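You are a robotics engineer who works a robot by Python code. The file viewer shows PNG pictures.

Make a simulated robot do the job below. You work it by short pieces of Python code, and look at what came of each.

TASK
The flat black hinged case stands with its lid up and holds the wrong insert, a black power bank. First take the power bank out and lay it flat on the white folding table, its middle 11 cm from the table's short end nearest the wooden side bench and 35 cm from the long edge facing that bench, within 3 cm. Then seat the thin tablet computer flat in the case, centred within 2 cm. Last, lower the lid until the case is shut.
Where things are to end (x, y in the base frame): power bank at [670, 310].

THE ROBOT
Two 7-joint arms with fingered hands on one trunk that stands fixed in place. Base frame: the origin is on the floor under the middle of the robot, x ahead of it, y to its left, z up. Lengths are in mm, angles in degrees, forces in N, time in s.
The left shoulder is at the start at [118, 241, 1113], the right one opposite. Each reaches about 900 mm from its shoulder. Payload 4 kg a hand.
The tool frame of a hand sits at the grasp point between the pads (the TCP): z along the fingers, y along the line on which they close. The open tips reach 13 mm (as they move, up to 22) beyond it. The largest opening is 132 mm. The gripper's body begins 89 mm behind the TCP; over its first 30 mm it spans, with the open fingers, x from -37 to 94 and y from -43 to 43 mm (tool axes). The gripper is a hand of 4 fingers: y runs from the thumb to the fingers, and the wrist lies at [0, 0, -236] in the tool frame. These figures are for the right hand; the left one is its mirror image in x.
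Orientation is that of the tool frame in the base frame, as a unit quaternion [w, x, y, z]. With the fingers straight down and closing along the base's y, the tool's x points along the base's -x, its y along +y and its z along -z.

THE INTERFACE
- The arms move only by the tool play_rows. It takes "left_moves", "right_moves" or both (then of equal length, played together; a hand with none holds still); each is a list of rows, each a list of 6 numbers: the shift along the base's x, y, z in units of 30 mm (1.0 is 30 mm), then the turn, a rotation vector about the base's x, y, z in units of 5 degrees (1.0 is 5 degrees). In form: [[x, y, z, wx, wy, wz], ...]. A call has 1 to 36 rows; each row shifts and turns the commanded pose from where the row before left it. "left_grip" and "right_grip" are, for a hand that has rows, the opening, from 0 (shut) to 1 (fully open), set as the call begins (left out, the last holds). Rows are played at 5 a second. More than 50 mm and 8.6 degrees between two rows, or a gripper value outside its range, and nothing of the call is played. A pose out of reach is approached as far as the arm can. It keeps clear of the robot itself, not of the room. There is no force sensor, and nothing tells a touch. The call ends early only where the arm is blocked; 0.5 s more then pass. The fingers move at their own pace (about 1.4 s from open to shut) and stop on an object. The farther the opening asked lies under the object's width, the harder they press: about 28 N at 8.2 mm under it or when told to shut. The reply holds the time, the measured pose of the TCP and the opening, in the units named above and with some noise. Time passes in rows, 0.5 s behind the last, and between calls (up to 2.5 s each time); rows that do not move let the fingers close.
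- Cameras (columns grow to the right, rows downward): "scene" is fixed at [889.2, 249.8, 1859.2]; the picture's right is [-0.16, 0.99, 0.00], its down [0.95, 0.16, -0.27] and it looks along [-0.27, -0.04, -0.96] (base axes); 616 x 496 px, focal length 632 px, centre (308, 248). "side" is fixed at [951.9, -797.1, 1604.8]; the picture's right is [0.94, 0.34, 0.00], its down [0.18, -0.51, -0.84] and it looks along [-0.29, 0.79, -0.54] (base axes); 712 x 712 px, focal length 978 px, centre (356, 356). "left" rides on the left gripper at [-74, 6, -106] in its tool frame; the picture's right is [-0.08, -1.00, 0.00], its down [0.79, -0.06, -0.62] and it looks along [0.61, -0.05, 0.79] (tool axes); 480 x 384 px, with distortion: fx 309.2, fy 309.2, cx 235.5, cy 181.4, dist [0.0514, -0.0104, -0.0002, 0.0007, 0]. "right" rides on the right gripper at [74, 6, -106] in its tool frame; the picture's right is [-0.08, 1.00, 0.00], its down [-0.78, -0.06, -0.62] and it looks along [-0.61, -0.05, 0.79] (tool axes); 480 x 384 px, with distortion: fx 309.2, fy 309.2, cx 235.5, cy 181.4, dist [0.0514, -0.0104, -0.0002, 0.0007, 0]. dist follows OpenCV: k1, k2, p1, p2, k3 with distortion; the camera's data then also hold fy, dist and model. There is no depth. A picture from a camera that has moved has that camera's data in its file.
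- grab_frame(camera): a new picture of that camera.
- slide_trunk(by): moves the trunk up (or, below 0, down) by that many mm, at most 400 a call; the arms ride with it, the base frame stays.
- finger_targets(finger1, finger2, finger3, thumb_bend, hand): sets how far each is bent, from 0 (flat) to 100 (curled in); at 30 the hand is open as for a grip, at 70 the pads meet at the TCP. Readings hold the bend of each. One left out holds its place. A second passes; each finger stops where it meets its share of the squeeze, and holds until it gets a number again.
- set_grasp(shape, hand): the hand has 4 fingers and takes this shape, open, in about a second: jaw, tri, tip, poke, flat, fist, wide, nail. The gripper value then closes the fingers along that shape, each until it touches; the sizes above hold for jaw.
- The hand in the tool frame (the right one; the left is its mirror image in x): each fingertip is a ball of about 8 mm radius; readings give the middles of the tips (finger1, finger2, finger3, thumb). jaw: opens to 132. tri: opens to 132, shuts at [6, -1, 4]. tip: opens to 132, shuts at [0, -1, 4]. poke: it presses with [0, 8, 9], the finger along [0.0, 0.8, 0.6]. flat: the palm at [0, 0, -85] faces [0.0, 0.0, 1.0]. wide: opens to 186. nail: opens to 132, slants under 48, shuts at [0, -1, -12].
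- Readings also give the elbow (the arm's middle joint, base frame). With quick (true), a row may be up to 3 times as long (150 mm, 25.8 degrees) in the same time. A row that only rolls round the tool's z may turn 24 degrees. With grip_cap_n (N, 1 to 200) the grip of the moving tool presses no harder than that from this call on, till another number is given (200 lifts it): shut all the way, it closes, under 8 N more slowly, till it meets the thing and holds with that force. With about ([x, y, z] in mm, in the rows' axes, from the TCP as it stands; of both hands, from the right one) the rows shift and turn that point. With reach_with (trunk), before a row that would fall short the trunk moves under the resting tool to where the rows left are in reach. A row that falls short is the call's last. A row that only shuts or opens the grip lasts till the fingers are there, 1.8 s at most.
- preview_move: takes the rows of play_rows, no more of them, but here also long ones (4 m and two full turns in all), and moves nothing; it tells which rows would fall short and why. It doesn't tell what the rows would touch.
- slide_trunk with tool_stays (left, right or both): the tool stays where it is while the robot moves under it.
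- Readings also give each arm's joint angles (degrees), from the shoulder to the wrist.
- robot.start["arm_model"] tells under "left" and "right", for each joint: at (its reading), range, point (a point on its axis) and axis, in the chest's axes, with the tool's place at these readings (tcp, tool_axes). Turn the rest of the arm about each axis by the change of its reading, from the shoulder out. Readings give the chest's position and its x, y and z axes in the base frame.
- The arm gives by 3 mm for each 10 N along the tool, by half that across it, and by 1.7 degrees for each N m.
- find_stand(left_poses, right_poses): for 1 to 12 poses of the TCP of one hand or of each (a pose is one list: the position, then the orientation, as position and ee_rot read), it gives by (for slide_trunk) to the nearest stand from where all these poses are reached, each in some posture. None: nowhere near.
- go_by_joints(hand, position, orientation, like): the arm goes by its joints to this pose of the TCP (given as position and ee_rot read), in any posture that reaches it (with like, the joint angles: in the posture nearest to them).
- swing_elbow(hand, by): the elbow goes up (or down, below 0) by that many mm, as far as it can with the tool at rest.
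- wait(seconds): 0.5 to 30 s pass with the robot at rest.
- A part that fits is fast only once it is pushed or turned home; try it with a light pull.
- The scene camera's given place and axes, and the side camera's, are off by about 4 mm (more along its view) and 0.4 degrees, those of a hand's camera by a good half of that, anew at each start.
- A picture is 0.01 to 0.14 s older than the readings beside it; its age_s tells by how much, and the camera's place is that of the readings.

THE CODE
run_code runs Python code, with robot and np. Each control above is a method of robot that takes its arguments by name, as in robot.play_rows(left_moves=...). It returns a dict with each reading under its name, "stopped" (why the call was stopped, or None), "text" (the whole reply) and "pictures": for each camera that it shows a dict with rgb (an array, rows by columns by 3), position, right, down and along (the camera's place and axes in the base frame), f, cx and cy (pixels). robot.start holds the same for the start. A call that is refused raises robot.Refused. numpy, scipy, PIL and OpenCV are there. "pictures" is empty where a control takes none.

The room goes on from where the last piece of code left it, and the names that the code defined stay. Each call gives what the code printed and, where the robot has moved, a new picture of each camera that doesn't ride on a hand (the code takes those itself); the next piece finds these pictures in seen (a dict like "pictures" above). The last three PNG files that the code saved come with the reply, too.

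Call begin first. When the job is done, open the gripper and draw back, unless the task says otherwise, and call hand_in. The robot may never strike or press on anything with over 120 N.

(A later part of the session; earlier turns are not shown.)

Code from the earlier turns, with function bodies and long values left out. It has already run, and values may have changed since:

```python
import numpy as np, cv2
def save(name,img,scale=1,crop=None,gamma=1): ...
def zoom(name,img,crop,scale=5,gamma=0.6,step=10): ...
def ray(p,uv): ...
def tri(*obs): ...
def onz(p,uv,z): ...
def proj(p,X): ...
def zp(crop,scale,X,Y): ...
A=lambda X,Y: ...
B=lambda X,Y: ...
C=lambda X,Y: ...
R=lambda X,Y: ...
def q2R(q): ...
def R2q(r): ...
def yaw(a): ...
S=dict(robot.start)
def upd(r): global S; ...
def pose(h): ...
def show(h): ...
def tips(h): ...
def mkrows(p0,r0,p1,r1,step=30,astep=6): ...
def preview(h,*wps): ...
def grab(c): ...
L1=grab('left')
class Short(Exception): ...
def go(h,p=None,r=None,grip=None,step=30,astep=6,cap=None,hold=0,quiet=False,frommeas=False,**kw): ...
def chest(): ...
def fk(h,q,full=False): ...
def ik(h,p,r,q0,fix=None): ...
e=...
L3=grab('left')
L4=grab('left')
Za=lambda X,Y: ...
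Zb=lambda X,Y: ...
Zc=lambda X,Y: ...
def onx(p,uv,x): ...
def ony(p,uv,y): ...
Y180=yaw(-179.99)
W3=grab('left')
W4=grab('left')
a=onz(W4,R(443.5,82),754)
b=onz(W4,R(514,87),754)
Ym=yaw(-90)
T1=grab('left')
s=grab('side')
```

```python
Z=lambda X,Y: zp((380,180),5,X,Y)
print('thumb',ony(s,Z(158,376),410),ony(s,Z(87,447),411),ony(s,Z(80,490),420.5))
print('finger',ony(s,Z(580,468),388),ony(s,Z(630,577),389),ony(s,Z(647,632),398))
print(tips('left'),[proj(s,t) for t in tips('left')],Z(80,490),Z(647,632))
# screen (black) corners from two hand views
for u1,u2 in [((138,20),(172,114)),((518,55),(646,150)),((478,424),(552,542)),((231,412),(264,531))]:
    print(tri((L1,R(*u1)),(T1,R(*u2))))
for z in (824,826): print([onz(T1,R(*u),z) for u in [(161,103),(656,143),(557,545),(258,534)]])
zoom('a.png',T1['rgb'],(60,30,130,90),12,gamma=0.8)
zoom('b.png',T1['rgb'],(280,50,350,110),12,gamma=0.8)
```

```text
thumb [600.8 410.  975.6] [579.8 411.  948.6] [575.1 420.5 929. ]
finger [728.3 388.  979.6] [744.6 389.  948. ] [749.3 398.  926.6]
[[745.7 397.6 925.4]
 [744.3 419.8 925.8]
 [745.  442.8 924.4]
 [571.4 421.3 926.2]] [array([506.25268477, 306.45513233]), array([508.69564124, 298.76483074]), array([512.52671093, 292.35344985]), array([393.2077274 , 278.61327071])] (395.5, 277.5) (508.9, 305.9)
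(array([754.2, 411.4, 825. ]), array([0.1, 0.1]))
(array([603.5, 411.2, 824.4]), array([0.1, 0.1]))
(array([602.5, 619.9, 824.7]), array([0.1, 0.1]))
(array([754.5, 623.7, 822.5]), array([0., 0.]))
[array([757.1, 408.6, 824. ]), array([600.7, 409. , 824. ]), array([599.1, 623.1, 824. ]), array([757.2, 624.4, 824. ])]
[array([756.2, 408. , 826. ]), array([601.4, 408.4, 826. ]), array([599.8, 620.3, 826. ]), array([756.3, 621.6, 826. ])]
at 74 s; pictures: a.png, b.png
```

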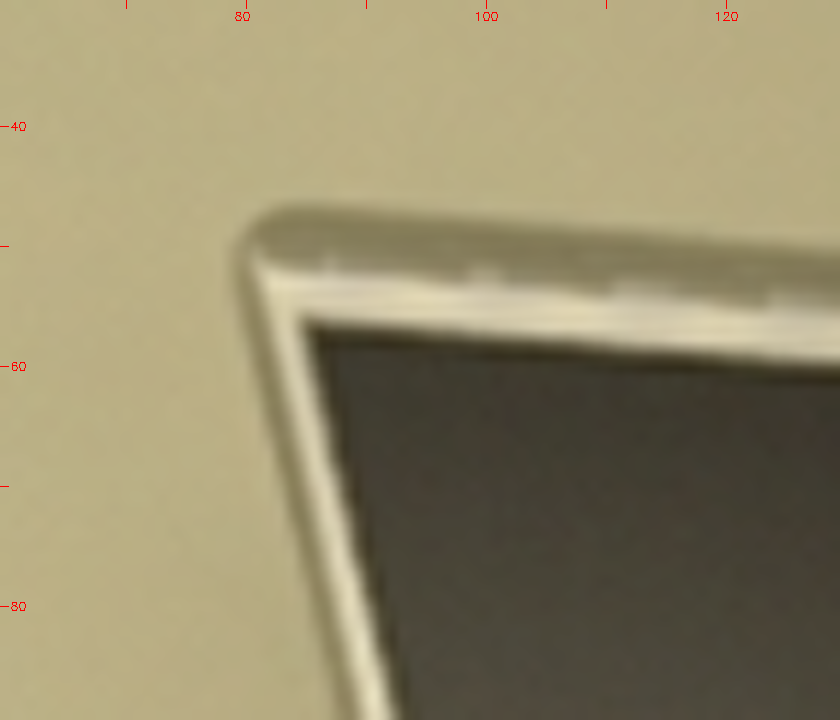

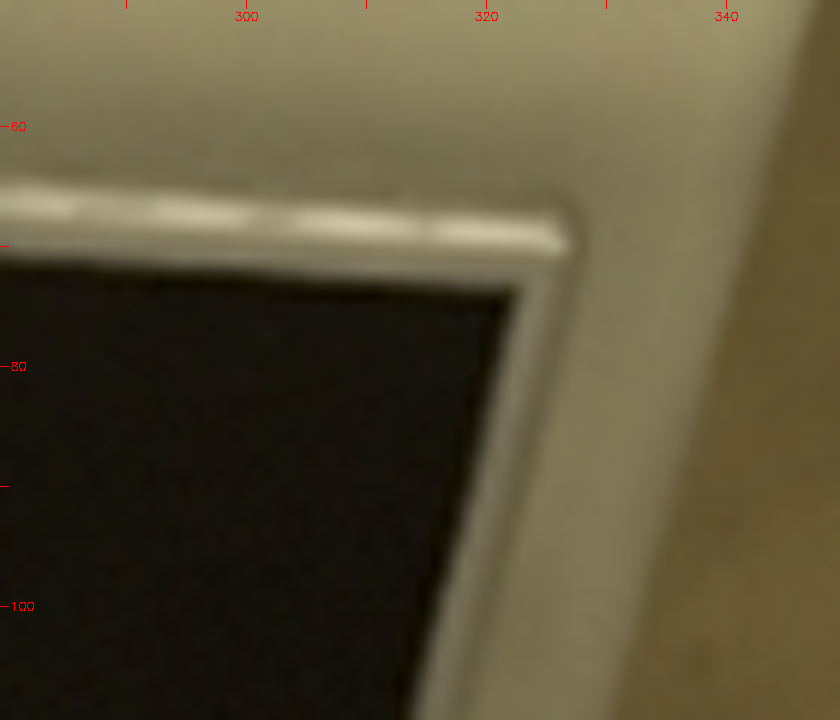

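```python
preview('left',([670,300,880],Ym),([675,90,880],Ym),([675,0,850],Ym),([690,0,800],Ym))
go('left',[670,300,880],Ym)
go('left',[675,90,880],Ym,hold=1);K1=grab('left')
go('left',[680,10,850],Ym,hold=1);K2=grab('left')
go('left',[690,10,800],Ym,step=15,hold=1);K3=grab('left')
save('a.png',K1['rgb'],2,gamma=0.6);save('b.png',K2['rgb'],2,gamma=0.6);save('c.png',K3['rgb'],2,gamma=0.6)
```

```text
every row is in reach
left fingertips at the last pose, as now bent (base frame): [[778.0, -23.0, 803.0], [777.0, 0.0, 803.0], [776.0, 23.0, 803.0], [603.0, -1.0, 803.0]]
left t 76.6 at [671.1 299.6 881. ] err [ 1.1 -0.4  1. ] rot err [-0.3  0.2 -0.3] gap 157.5
left t 78.8 at [672.8  92.2 881.9] err [-2.2  2.2  1.9] rot err [-0.3  0.2 -0.3] gap 157.5
left t 80.3 at [676.3  10.4 850.9] err [-3.7  0.4  0.9] rot err [-0.3  0.2 -0.3] gap 157.5
left t 81.4 at [689.9  10.5 802.1] err [-0.1  0.5  2.1] rot err [-0.3  0.2 -0.3] gap 157.5
at 81 s; pictures: scene, side, a.png, b.png, c.png
```

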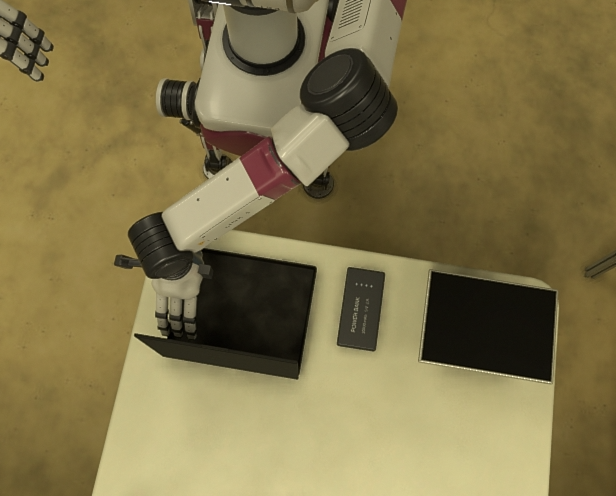

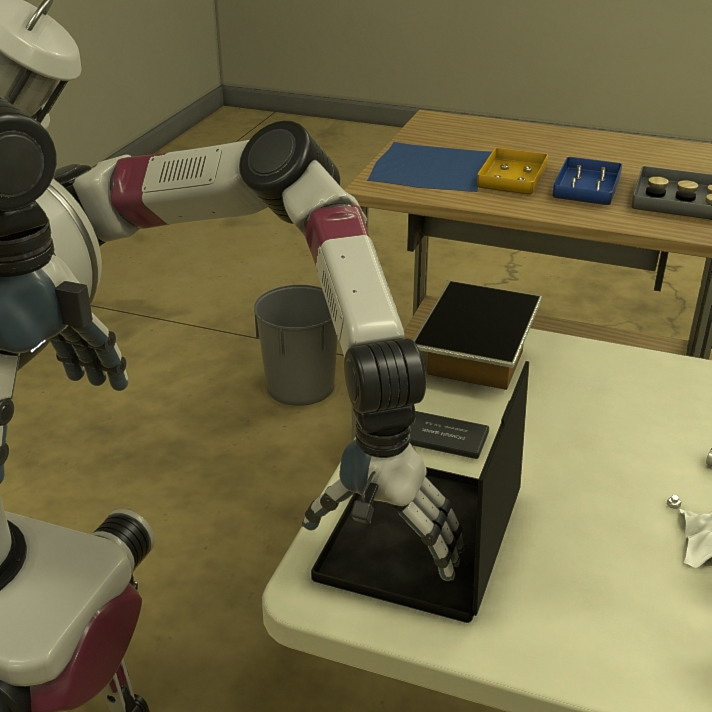

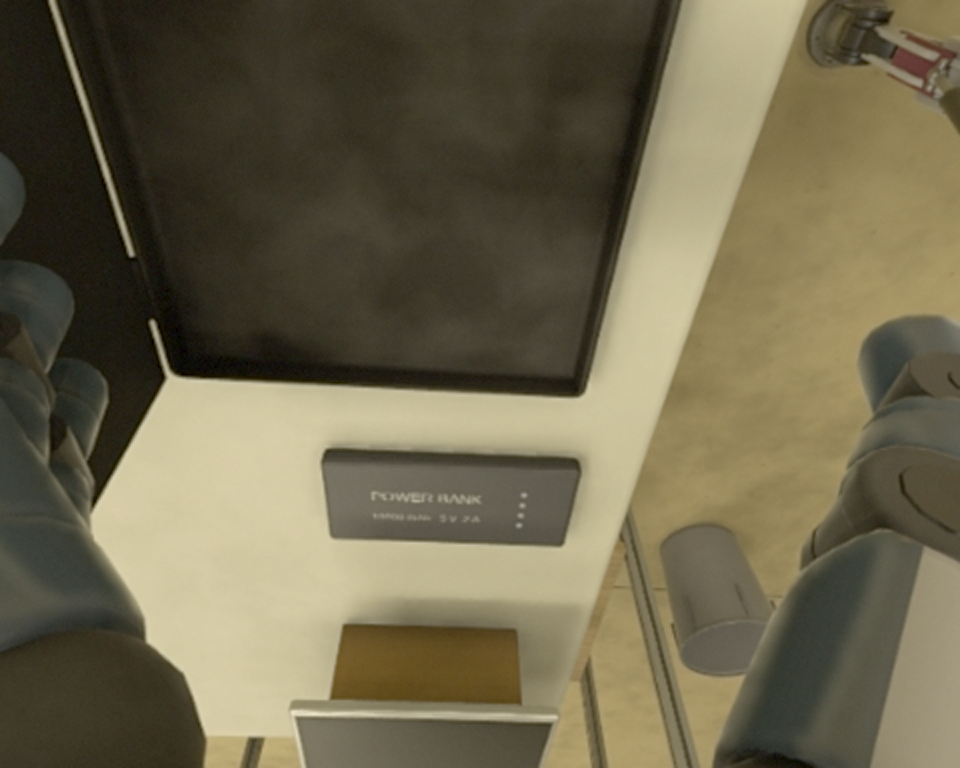

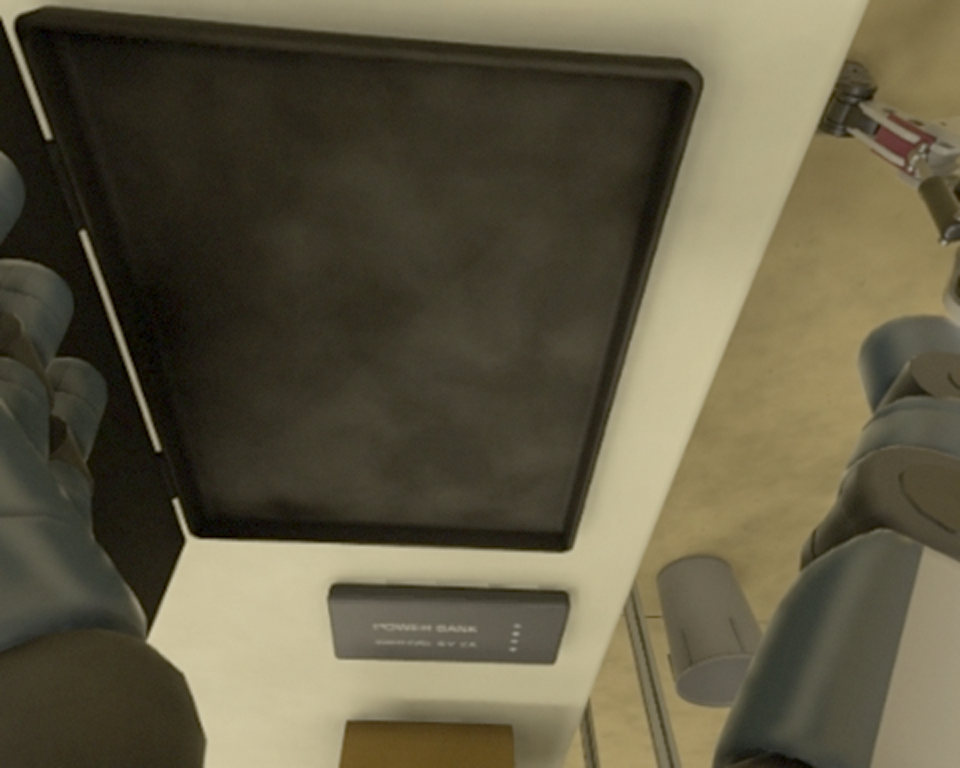

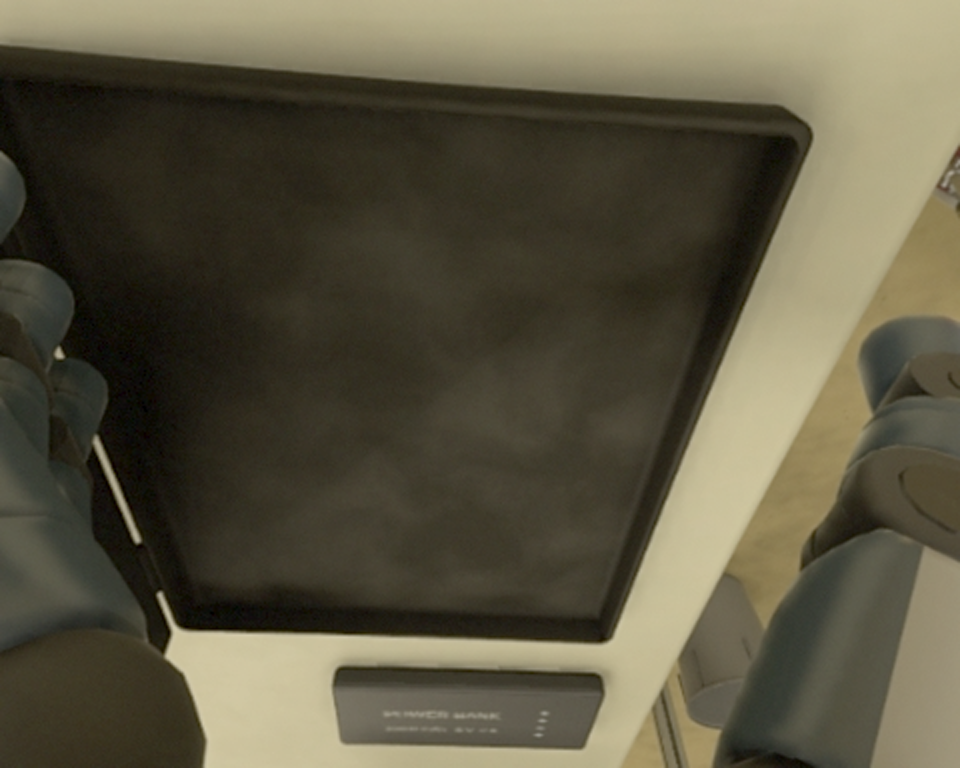

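```python
from scipy.ndimage import map_coordinates
def edge(p,X,d,z,span=6):
    # find strongest dark->bright step along direction d (outward) about X on plane z
    g=p['rgb'].astype(float).mean(2)
    ts=np.arange(-span,span,0.1)
    uv=np.array([proj(p,[X[0]+d[0]*t,X[1]+d[1]*t,z]) for t in ts])
    if uv[:,0].min()<1 or uv[:,1].min()<1 or uv[:,0].max()>g.shape[1]-2 or uv[:,1].max()>g.shape[0]-2: return None
    v=map_coordinates(g,[uv[:,1],uv[:,0]],order=1)
    if v.max()-v.min()<40: return None
    dv=np.convolve(np.gradient(v),np.ones(7)/7,'same');i=np.argmax(dv)
    return ts[i]
def f1(x): return None if x is None else round(float(x),1)
for z in (754,756,758):
    print('z',z)
    for n,p in (('K1',K1),('K2',K2),('K3',K3)):
        print(n,'near',[f1(None if (e:=edge(p,(608,y),(-1,0),z)) is None else 608-e) for y in (0,60,100,150,200)],
          'far',[f1(None if (e:=edge(p,(805,y),(1,0),z)) is None else 805+e) for y in (0,70,100,130,200)],
          'left',[f1(None if (e:=edge(p,(x,221),(0,1),z,8)) is None else 221+e) for x in (630,700,780)])
    for n,p in (('L3',L3),('L4',L4)):
        print(n,'far',[f1(None if (e:=edge(p,(805,y),(1,0),z)) is None else 805+e) for y in (0,70,100,130,200)],
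          'left',[f1(None if (e:=edge(p,(x,221),(0,1),z)) is None else 221+e) for x in (630,700,780)],
          'right',[f1(None if (e:=edge(p,(x,-19),(0,-1),z)) is None else -19-e) for x in (630,700,780)])
zoom('a.png',K3['rgb'],(330,40,420,130),10,gamma=0.45)
zoom('b.png',K2['rgb'],(0,0,90,130),8,gamma=0.4)
```

```text
z 754
K1 near [None, 608.3, 608.5, 608.5, 608.5] far [None, 810.3, 810.1, 810.1, 809.7] left [217.1, 217.7, 218.6]
K2 near [607.8, 607.8, 607.5, 607.9, 607.7] far [810.3, 810.3, 810.2, 809.7, 809.7] left [220.8, 221.3, 220.9]
K3 near [608.6, 608.5, 608.5, 608.2, 608.2] far [None, None, None, None, None] left [223.6, 223.2, 224.8]
L3 far [810.4, 810.0, 810.6, 810.3, 809.6] left [221.4, 221.7, 221.4] right [-21.3, -20.9, -20.5]
L4 far [809.1, 809.3, 809.5, 808.0, 808.5] left [221.7, 222.2, 222.4] right [None, None, -19.7]
z 756
K1 near [None, 608.8, 609.0, 608.8, 608.8] far [None, 809.3, 809.1, 808.6, 808.1] left [215.4, 216.0, 216.9]
K2 near [608.8, 608.9, 608.7, 608.3, 608.1] far [809.2, 808.8, 808.7, 808.9, 808.0] left [218.0, 218.5, 219.0]
K3 near [609.7, 609.3, 609.2, 609.4, 609.5] far [None, None, 810.6, 810.6, 810.6] left [219.8, 219.5, 221.1]
L3 far [808.4, 808.0, 808.9, 808.2, 808.3] left [220.3, 220.5, 220.7] right [-20.5, -20.3, -20.1]
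L4 far [806.1, 804.7, 806.4, 805.0, 806.1] left [220.5, 220.6, 220.9] right [None, None, -18.1]
z 758
K1 near [None, 609.4, 609.4, 609.2, 609.2] far [None, 807.9, 807.7, 807.7, 807.3] left [213.7, 214.4, 213.7]
K2 near [609.4, 609.4, 609.1, 609.5, 609.3] far [807.7, 807.8, 807.1, 807.3, 807.2] left [215.1, 215.7, 215.4]
K3 near [610.8, 610.5, 610.4, 610.7, 610.0] far [None, None, 809.3, 809.1, 808.9] left [217.0, 215.8, 217.4]
L3 far [806.4, 805.9, 806.9, 806.1, 805.4] left [219.6, 219.6, 219.4] right [-19.7, -18.7, -18.3]
L4 far [803.8, 801.7, 803.4, 801.9, 802.9] left [219.0, 219.1, 219.4] right [None, None, -17.3]
at 81 s; pictures: a.png, b.png
```

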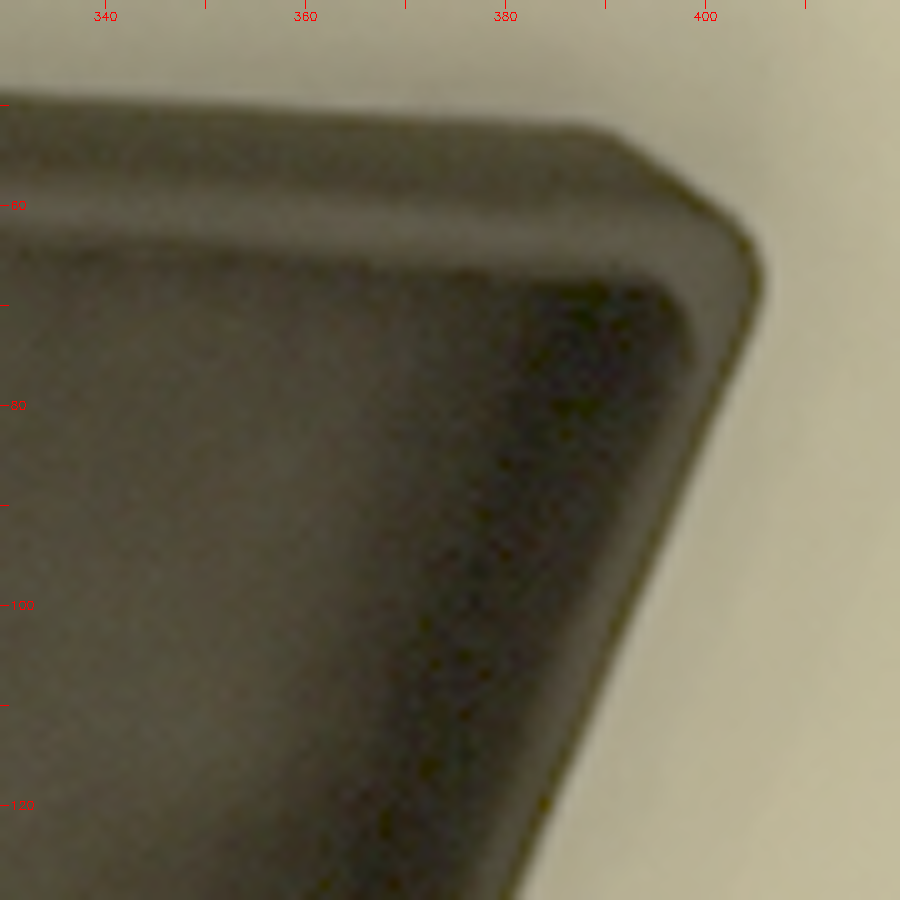

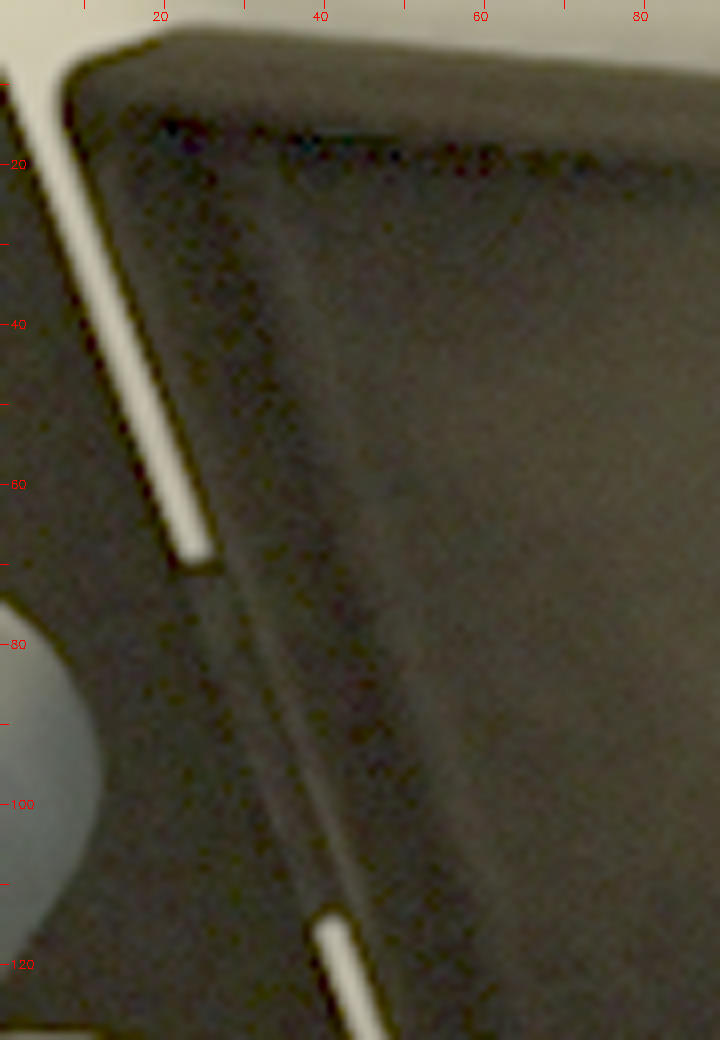

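```python
go('left',[675,30,860],Ym,step=20)
go('left',[675,300,885],Ym)
go('left',[679,516,885],Ym,grip=0.97,hold=2)
go('left',[679,516,845],Ym,step=12,hold=2)
show('left');print(tips('left'))
T2=grab('left');save('a.png',T2['rgb'],2,gamma=0.7)
s=grab('side');zoom('b.png',s['rgb'],(380,220,580,400),5,gamma=0.7)
```

```text
left t 82.9 at [672.1  29.5 861.3] err [-2.9 -0.5  1.3] rot err [-0.3  0.2 -0.2] gap 157.5
left t 86.1 at [675.9 300.5 887.6] err [0.9 0.5 2.6] rot err [ 0.  0. -0.] gap 157.5
left t 88.3 at [679.  515.4 886.1] err [ 0.  -0.6  1.1] rot err [-0.1  0.1 -0. ] gap 180.1
left t 90.3 at [679.1 516.3 845.6] err [0.1 0.3 0.6] rot err [ 0.  0. -0.] gap 180.1
left t 90.3 pos [679.1 516.3 845.6] q [0.0, 0.707, 0.707, 0.0] gap 180.1 bend [6.0, 5.0, 5.0, 0.0] 
  tips [[-23.2, 99.3, -9.4], [0.6, 99.2, -11.6], [22.7, 98.5, -11.4], [0.1, -99.0, -13.7]] 
  j [146.4, 53.2, 41.8, 66.4, -64.0, -77.1, 2.8] elbow [365.8, 503.3, 1136.9] chest [144.0, -0.8, 1057.2]
[[778.4 493.1 855. ]
 [778.3 516.9 857.2]
 [777.6 539.  857. ]
 [580.1 516.4 859.3]]
at 90 s; pictures: scene, side, a.png, b.png
```

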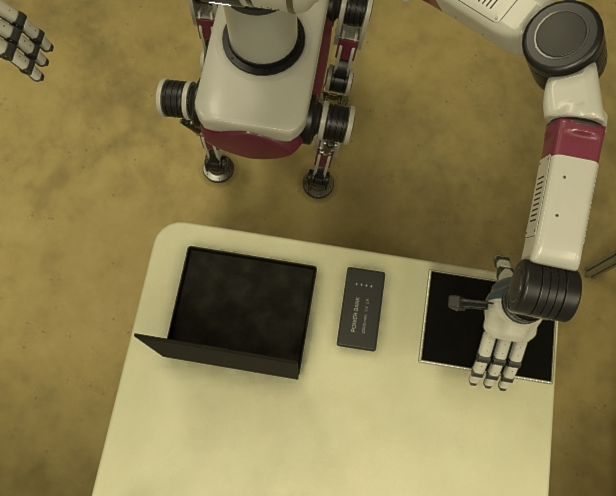

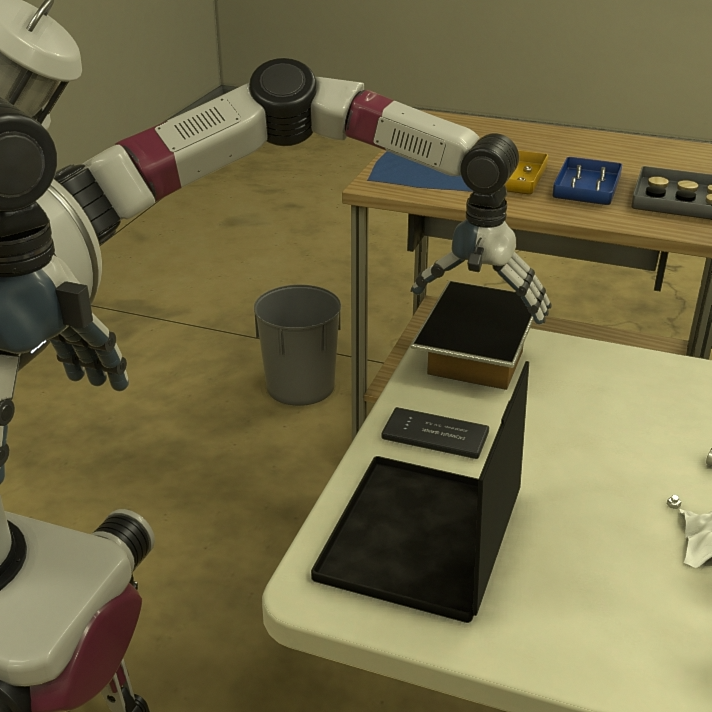

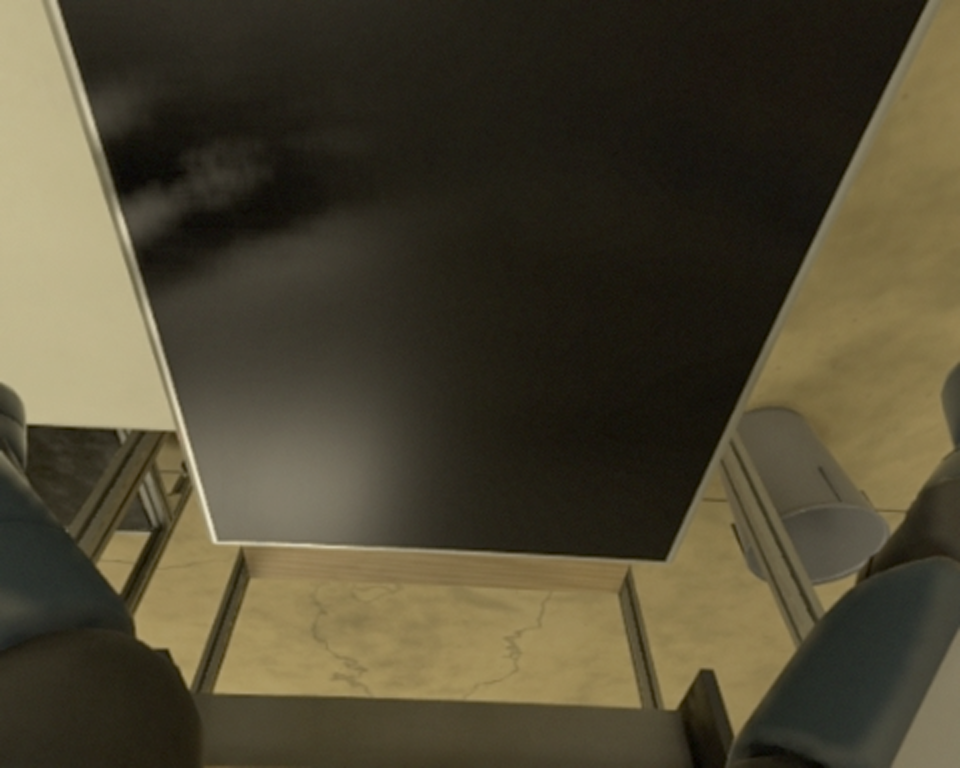

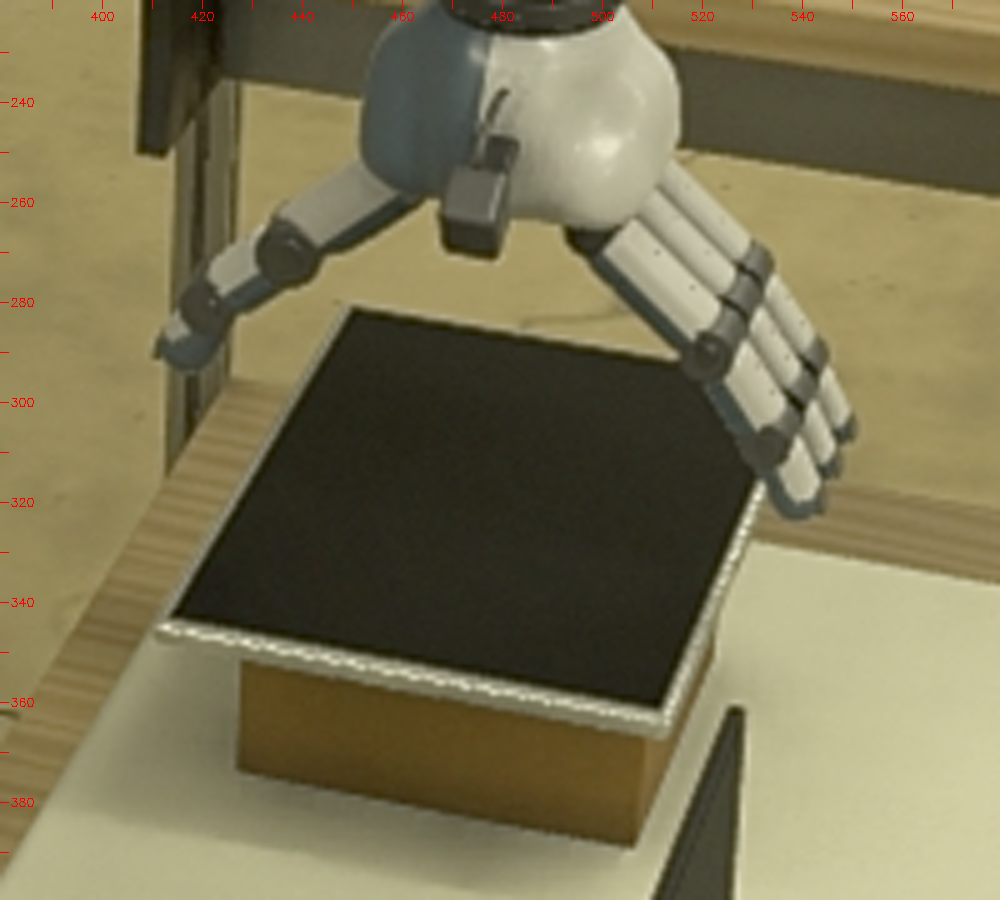

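```python
for u1,u2,u3 in [((478,424),(552,542),(666,558)),((231,412),(264,531),(218,540))]:
    print(tri((L1,R(*u1)),(T1,R(*u2)),(T2,R(*u3))))
for z in (823,825): print([onz(T2,R(*u),z) for u in [(60,0),(926,0),(666,558),(218,540)]])
go('left',[679,516,817.5],Ym,step=7,hold=2)
go('left',grip=0.9,hold=3)
show('left');print(tips('left'))
T3=grab('left');save('a.png',T3['rgb'],2,gamma=0.7)
s=grab('side');zoom('b.png',s['rgb'],(380,220,580,400),5,gamma=0.7)
```

```text
(array([602.4, 622.3, 823. ]), array([0.5, 0.6, 0.9]))
(array([753.9, 621.1, 825. ]), array([0.6, 0.6, 1. ]))
[array([756.4, 466.7, 823. ]), array([602.7, 454.9, 823. ]), array([602.6, 623.5, 823. ]), array([756.1, 624.6, 823. ])]
[array([755.3, 466.3, 825. ]), array([603.9, 454.7, 825. ]), array([603.9, 620.7, 825. ]), array([755. , 621.8, 825. ])]
left t 91.5 at [677.9 516.1 819.4] err [-1.1  0.1  1.9] rot err [ 0.1  0.1 -0. ] gap 180.1
left t 92.7 at [678.  516.1 819.4] err [-1.   0.1  1.9] rot err [ 0.  0. -0.] gap 168.3
left t 92.7 pos [678.  516.1 819.4] q [0.0, 0.707, 0.707, 0.0] gap 168.3 bend [13.0, 13.0, 13.0, 0.0] 
  tips [[-22.9, 92.1, -5.8], [0.1, 91.2, -6.7], [22.6, 91.9, -6.1], [-0.1, -94.4, -7.9]] 
  j [144.1, 53.3, 41.1, 67.0, -64.0, -73.8, 3.0] elbow [368.0, 505.0, 1131.2] chest [145.8, 0.6, 1056.9]
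[[770.1 493.2 825.2]
 [769.2 516.2 826.1]
 [769.9 538.7 825.5]
 [583.6 516.  827.3]]
at 93 s; pictures: scene, side, a.png, b.png
```

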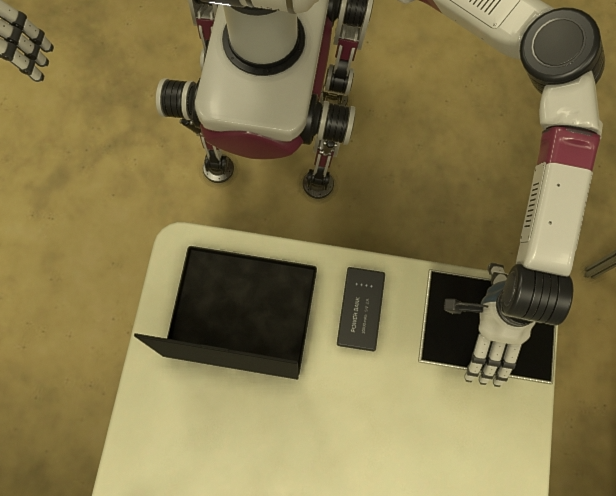

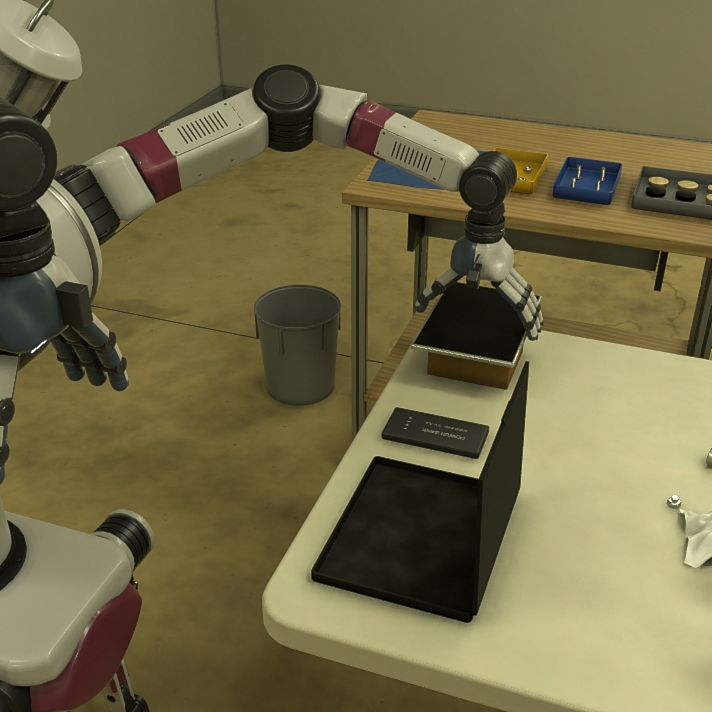

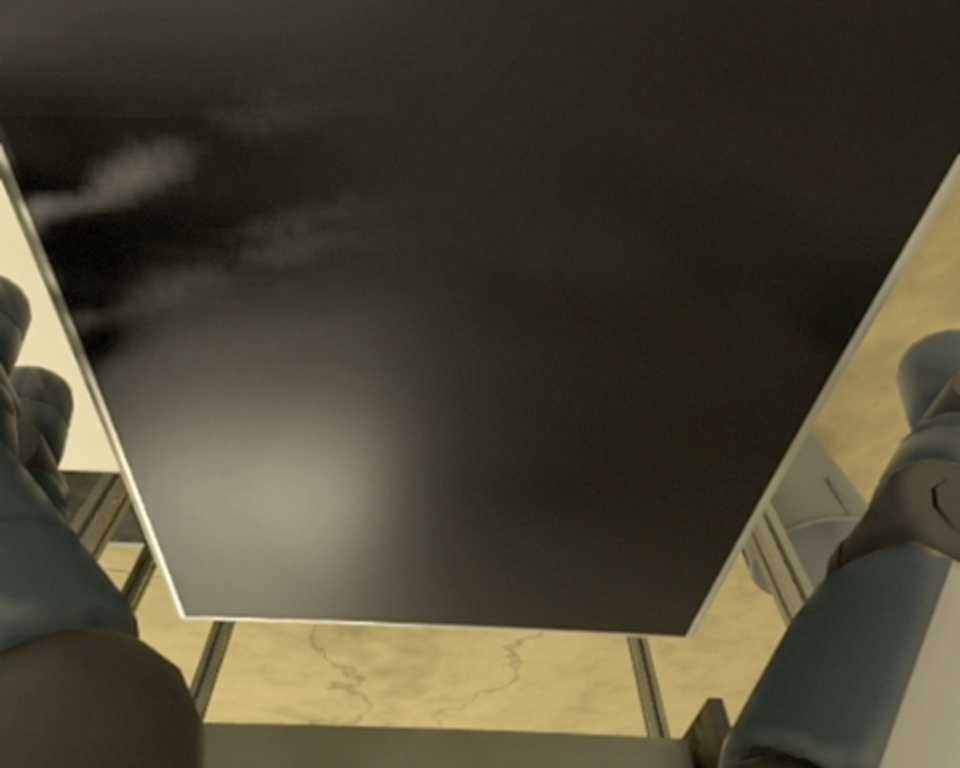

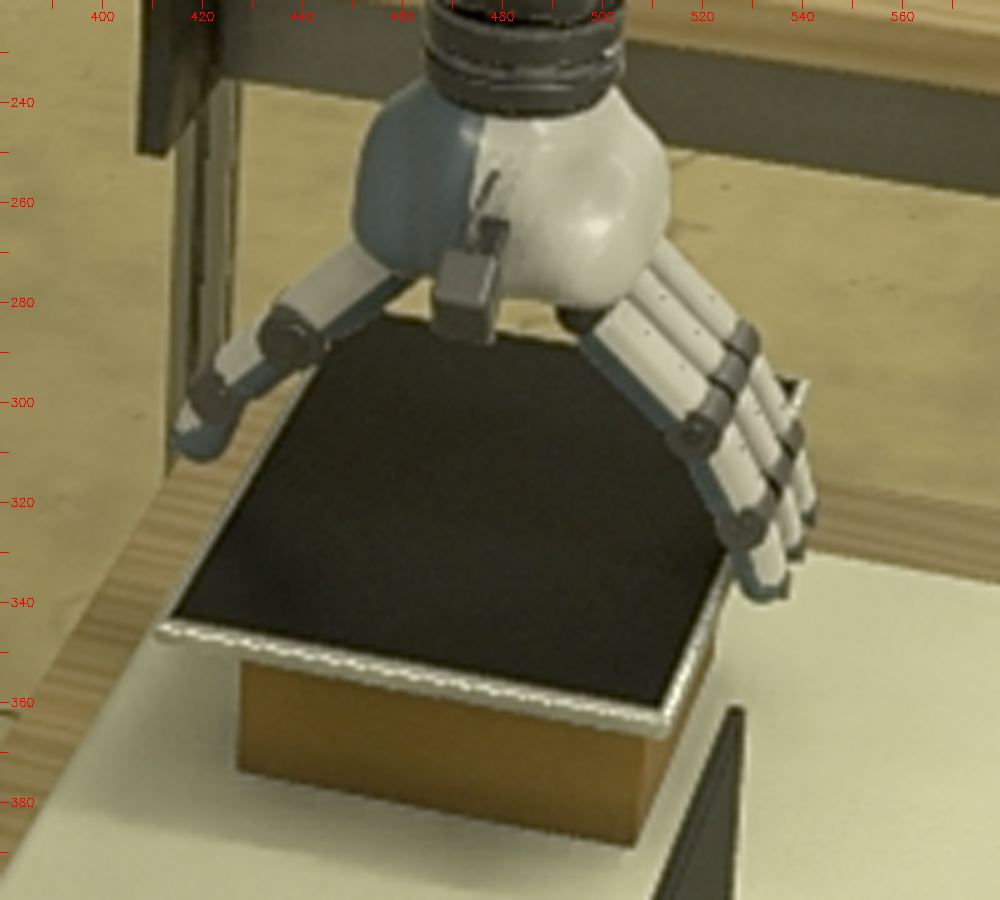

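```python
go('left',[680,516,816.5],Ym,step=7,hold=1)
r=go('left',grip=0.6,cap=22,hold=5)
print(r['text'])
show('left');print(tips('left'))
T4=grab('left');save('a.png',T4['rgb'],2,gamma=0.7)
s=grab('side');zoom('b.png',s['rgb'],(380,220,580,400),5,gamma=0.7)
```

```text
left t 93.3 at [679.1 516.1 819.2] err [-0.9  0.1  2.7] rot err [ 0.1  0.1 -0. ] gap 168.3
left t 95.2 at [680.9 516.6 819.2] err [0.9 0.6 2.7] rot err [ 0.  0. -0.] gap 154.8
t: 95.2
left_position: [680.9, 516.6, 819.2]
left_ee_rot: [0.0, 0.707, 0.707, 0.0]
left_finger_gap: 154.8
left_shape: wide
left_bend: [19.0, 19.0, 19.0, 13.0]
left_fingertips: [[-22.7, 86.2, -2.4], [-0.2, 85.7, -2.0], [23.0, 85.9, -1.8], [-0.4, -87.3, -3.5]]
left_joint angles: [143.7, 53.0, 41.2, 66.4, -63.7, -73.9, 2.7]
left_elbow: [370.9, 503.3, 1129.7]
right_position: [480.6, -259.8, 1117.8]
right_ee_rot: [-0.001, 0.0, 1.0, 0.0]
right_finger_gap: 132.1
right_shape: jaw
right_bend: [30.0, 30.0, 30.0, 30.0]
right_fingertips: [[22.9, 74.2, 5.1], [0.5, 73.9, 5.1], [-23.3, 74.1, 4.7], [-0.9, -74.4, 4.1]]
right_joint angles: [169.7, 52.5, 77.6, 107.1, -49.5, -109.4, -32.0]
right_elbow: [306.1, -493.6, 1229.0]
left joints allow a turn about the tool's z of: [170.0, -220.0]
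trunk travel left (down, up): [-70.0, 281.0]
chest position: [145.6, 0.4, 1056.9]
chest axes: [[0.8969, 0.0001, -0.4423], [0.0, 1.0, 0.0002], [0.4423, -0.0002, 0.8969]]
left t 95.2 pos [680.9 516.6 819.2] q [0.0, 0.707, 0.707, 0.0] gap 154.8 bend [19.0, 19.0, 19.0, 13.0] 
  tips [[-22.7, 86.2, -2.4], [-0.2, 85.7, -2.0], [23.0, 85.9, -1.8], [-0.4, -87.3, -3.5]] 
  j [143.7, 53.0, 41.2, 66.4, -63.7, -73.9, 2.7] elbow [370.9, 503.3, 1129.7] chest [145.6, 0.4, 1056.9]
[[767.1 493.9 821.6]
 [766.6 516.4 821.2]
 [766.8 539.6 821. ]
 [593.6 516.2 822.7]]
at 95 s; pictures: scene, side, a.png, b.png
```

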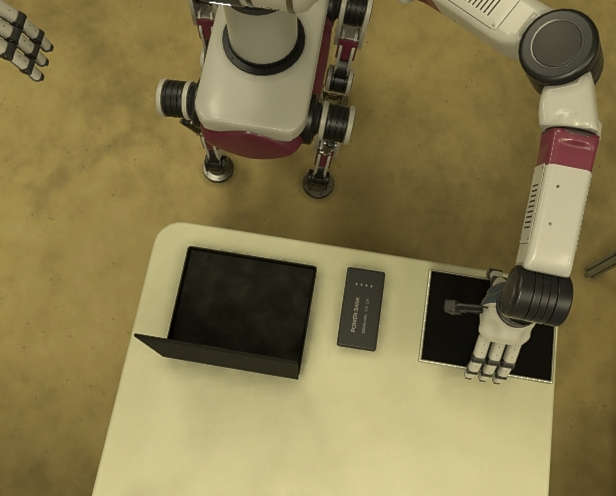

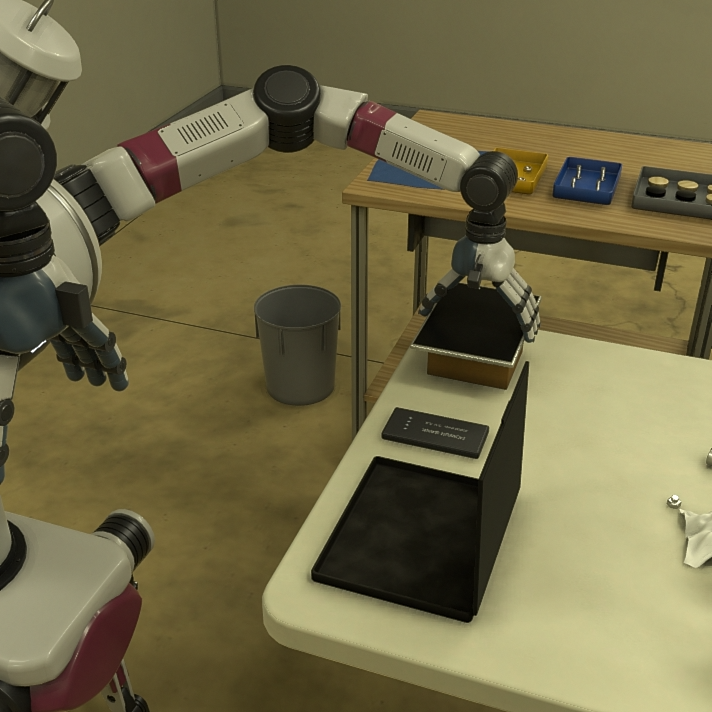

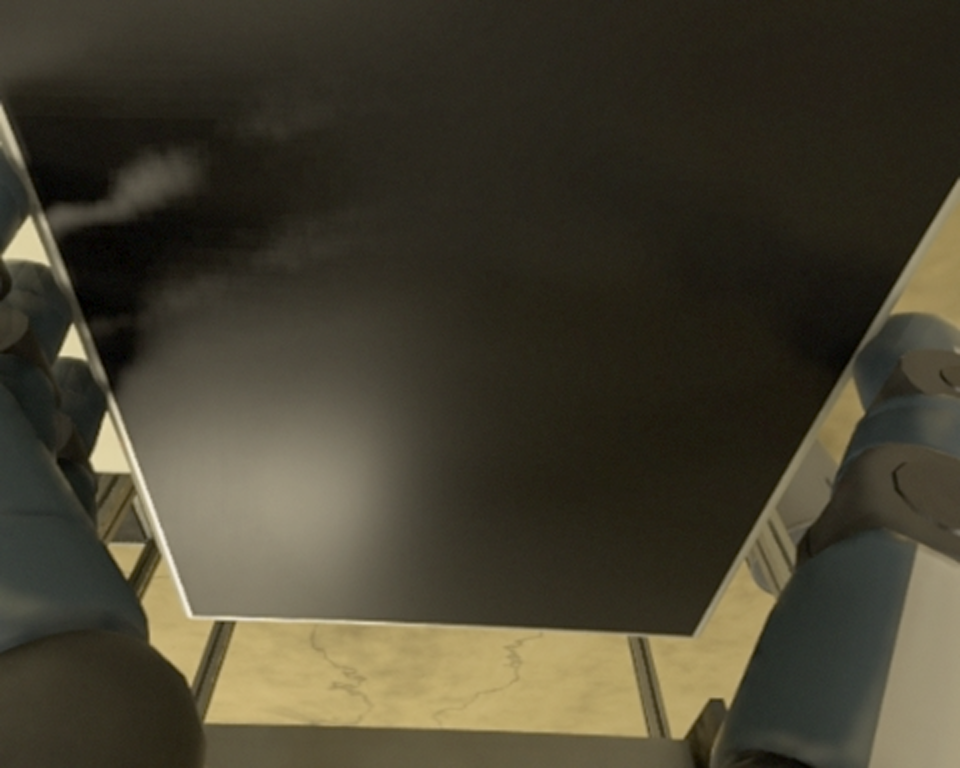

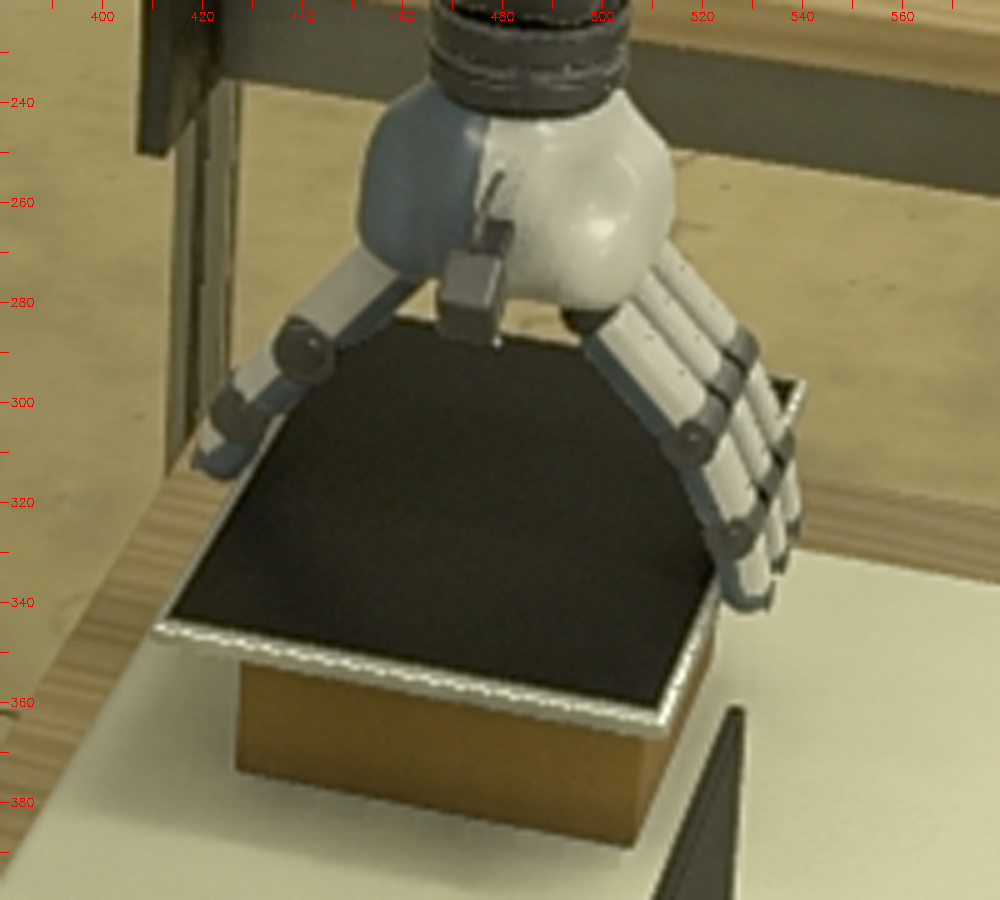

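```python
def tabpose(p):
    # screen's far corners + edges in the hand picture (subpixel)
    g=p['rgb'].astype(float).mean(2)
    return g
go('left',[680,516,824],Ym,step=2,hold=2)
T5=grab('left')
r=upd(robot.wait(seconds=4))
T6=grab('left')
show('left')
def pts(p):
    g=p['rgb'].astype(float).mean(2);out=[]
    for row in (100,160,260,300):
        v=g[row,:120];out.append(round(float(np.argmin(np.gradient(cv2.GaussianBlur(v[None],(3,1),0)[0]))),1))
    for col in (120,240,330):
        v=g[290:335,col];d=np.gradient(v);i=int(np.argmax(d));w=np.clip(d[i-2:i+3],0,None);out.append(round(290+float((w*np.arange(i-2,i+3)).sum()/w.sum()),2))
    return out
for p in (T4,T5,T6): print(pts(p))
save('a.png',T6['rgb'],2,gamma=0.7)
s=grab('side');zoom('b.png',s['rgb'],(380,220,580,400),5,gamma=0.7)
```

```text
left t 96.9 at [682.  513.9 835.1] err [ 2.  -2.1 11.1] rot err [-0.   1.3 -0. ] gap 129.5
left t 101.0 pos [680.1 515.5 832.8] q [-0.006, 0.706, 0.708, -0.006] gap 108.1 bend [37.0, 37.0, 37.0, 37.0] 
  tips [[-22.9, 61.7, 5.1], [-0.9, 62.7, 5.4], [23.5, 63.7, 5.7], [-0.9, -64.2, 2.8]] 
  j [144.3, 51.9, 41.3, 64.7, -62.8, -76.4, 1.9] elbow [372.4, 499.8, 1135.3] chest [144.5, -1.2, 1058.2]
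[19.0, 42.0, 79.0, 93.0, 307.83, 312.44, 316.97]
[83.0, 89.0, 118.0, 109.0, 297.63, 293.39, 292.14]
[103.0, 107.0, 63.0, 108.0, 296.77, 295.64, 295.18]
at 101 s; pictures: scene, side, a.png, b.png
```

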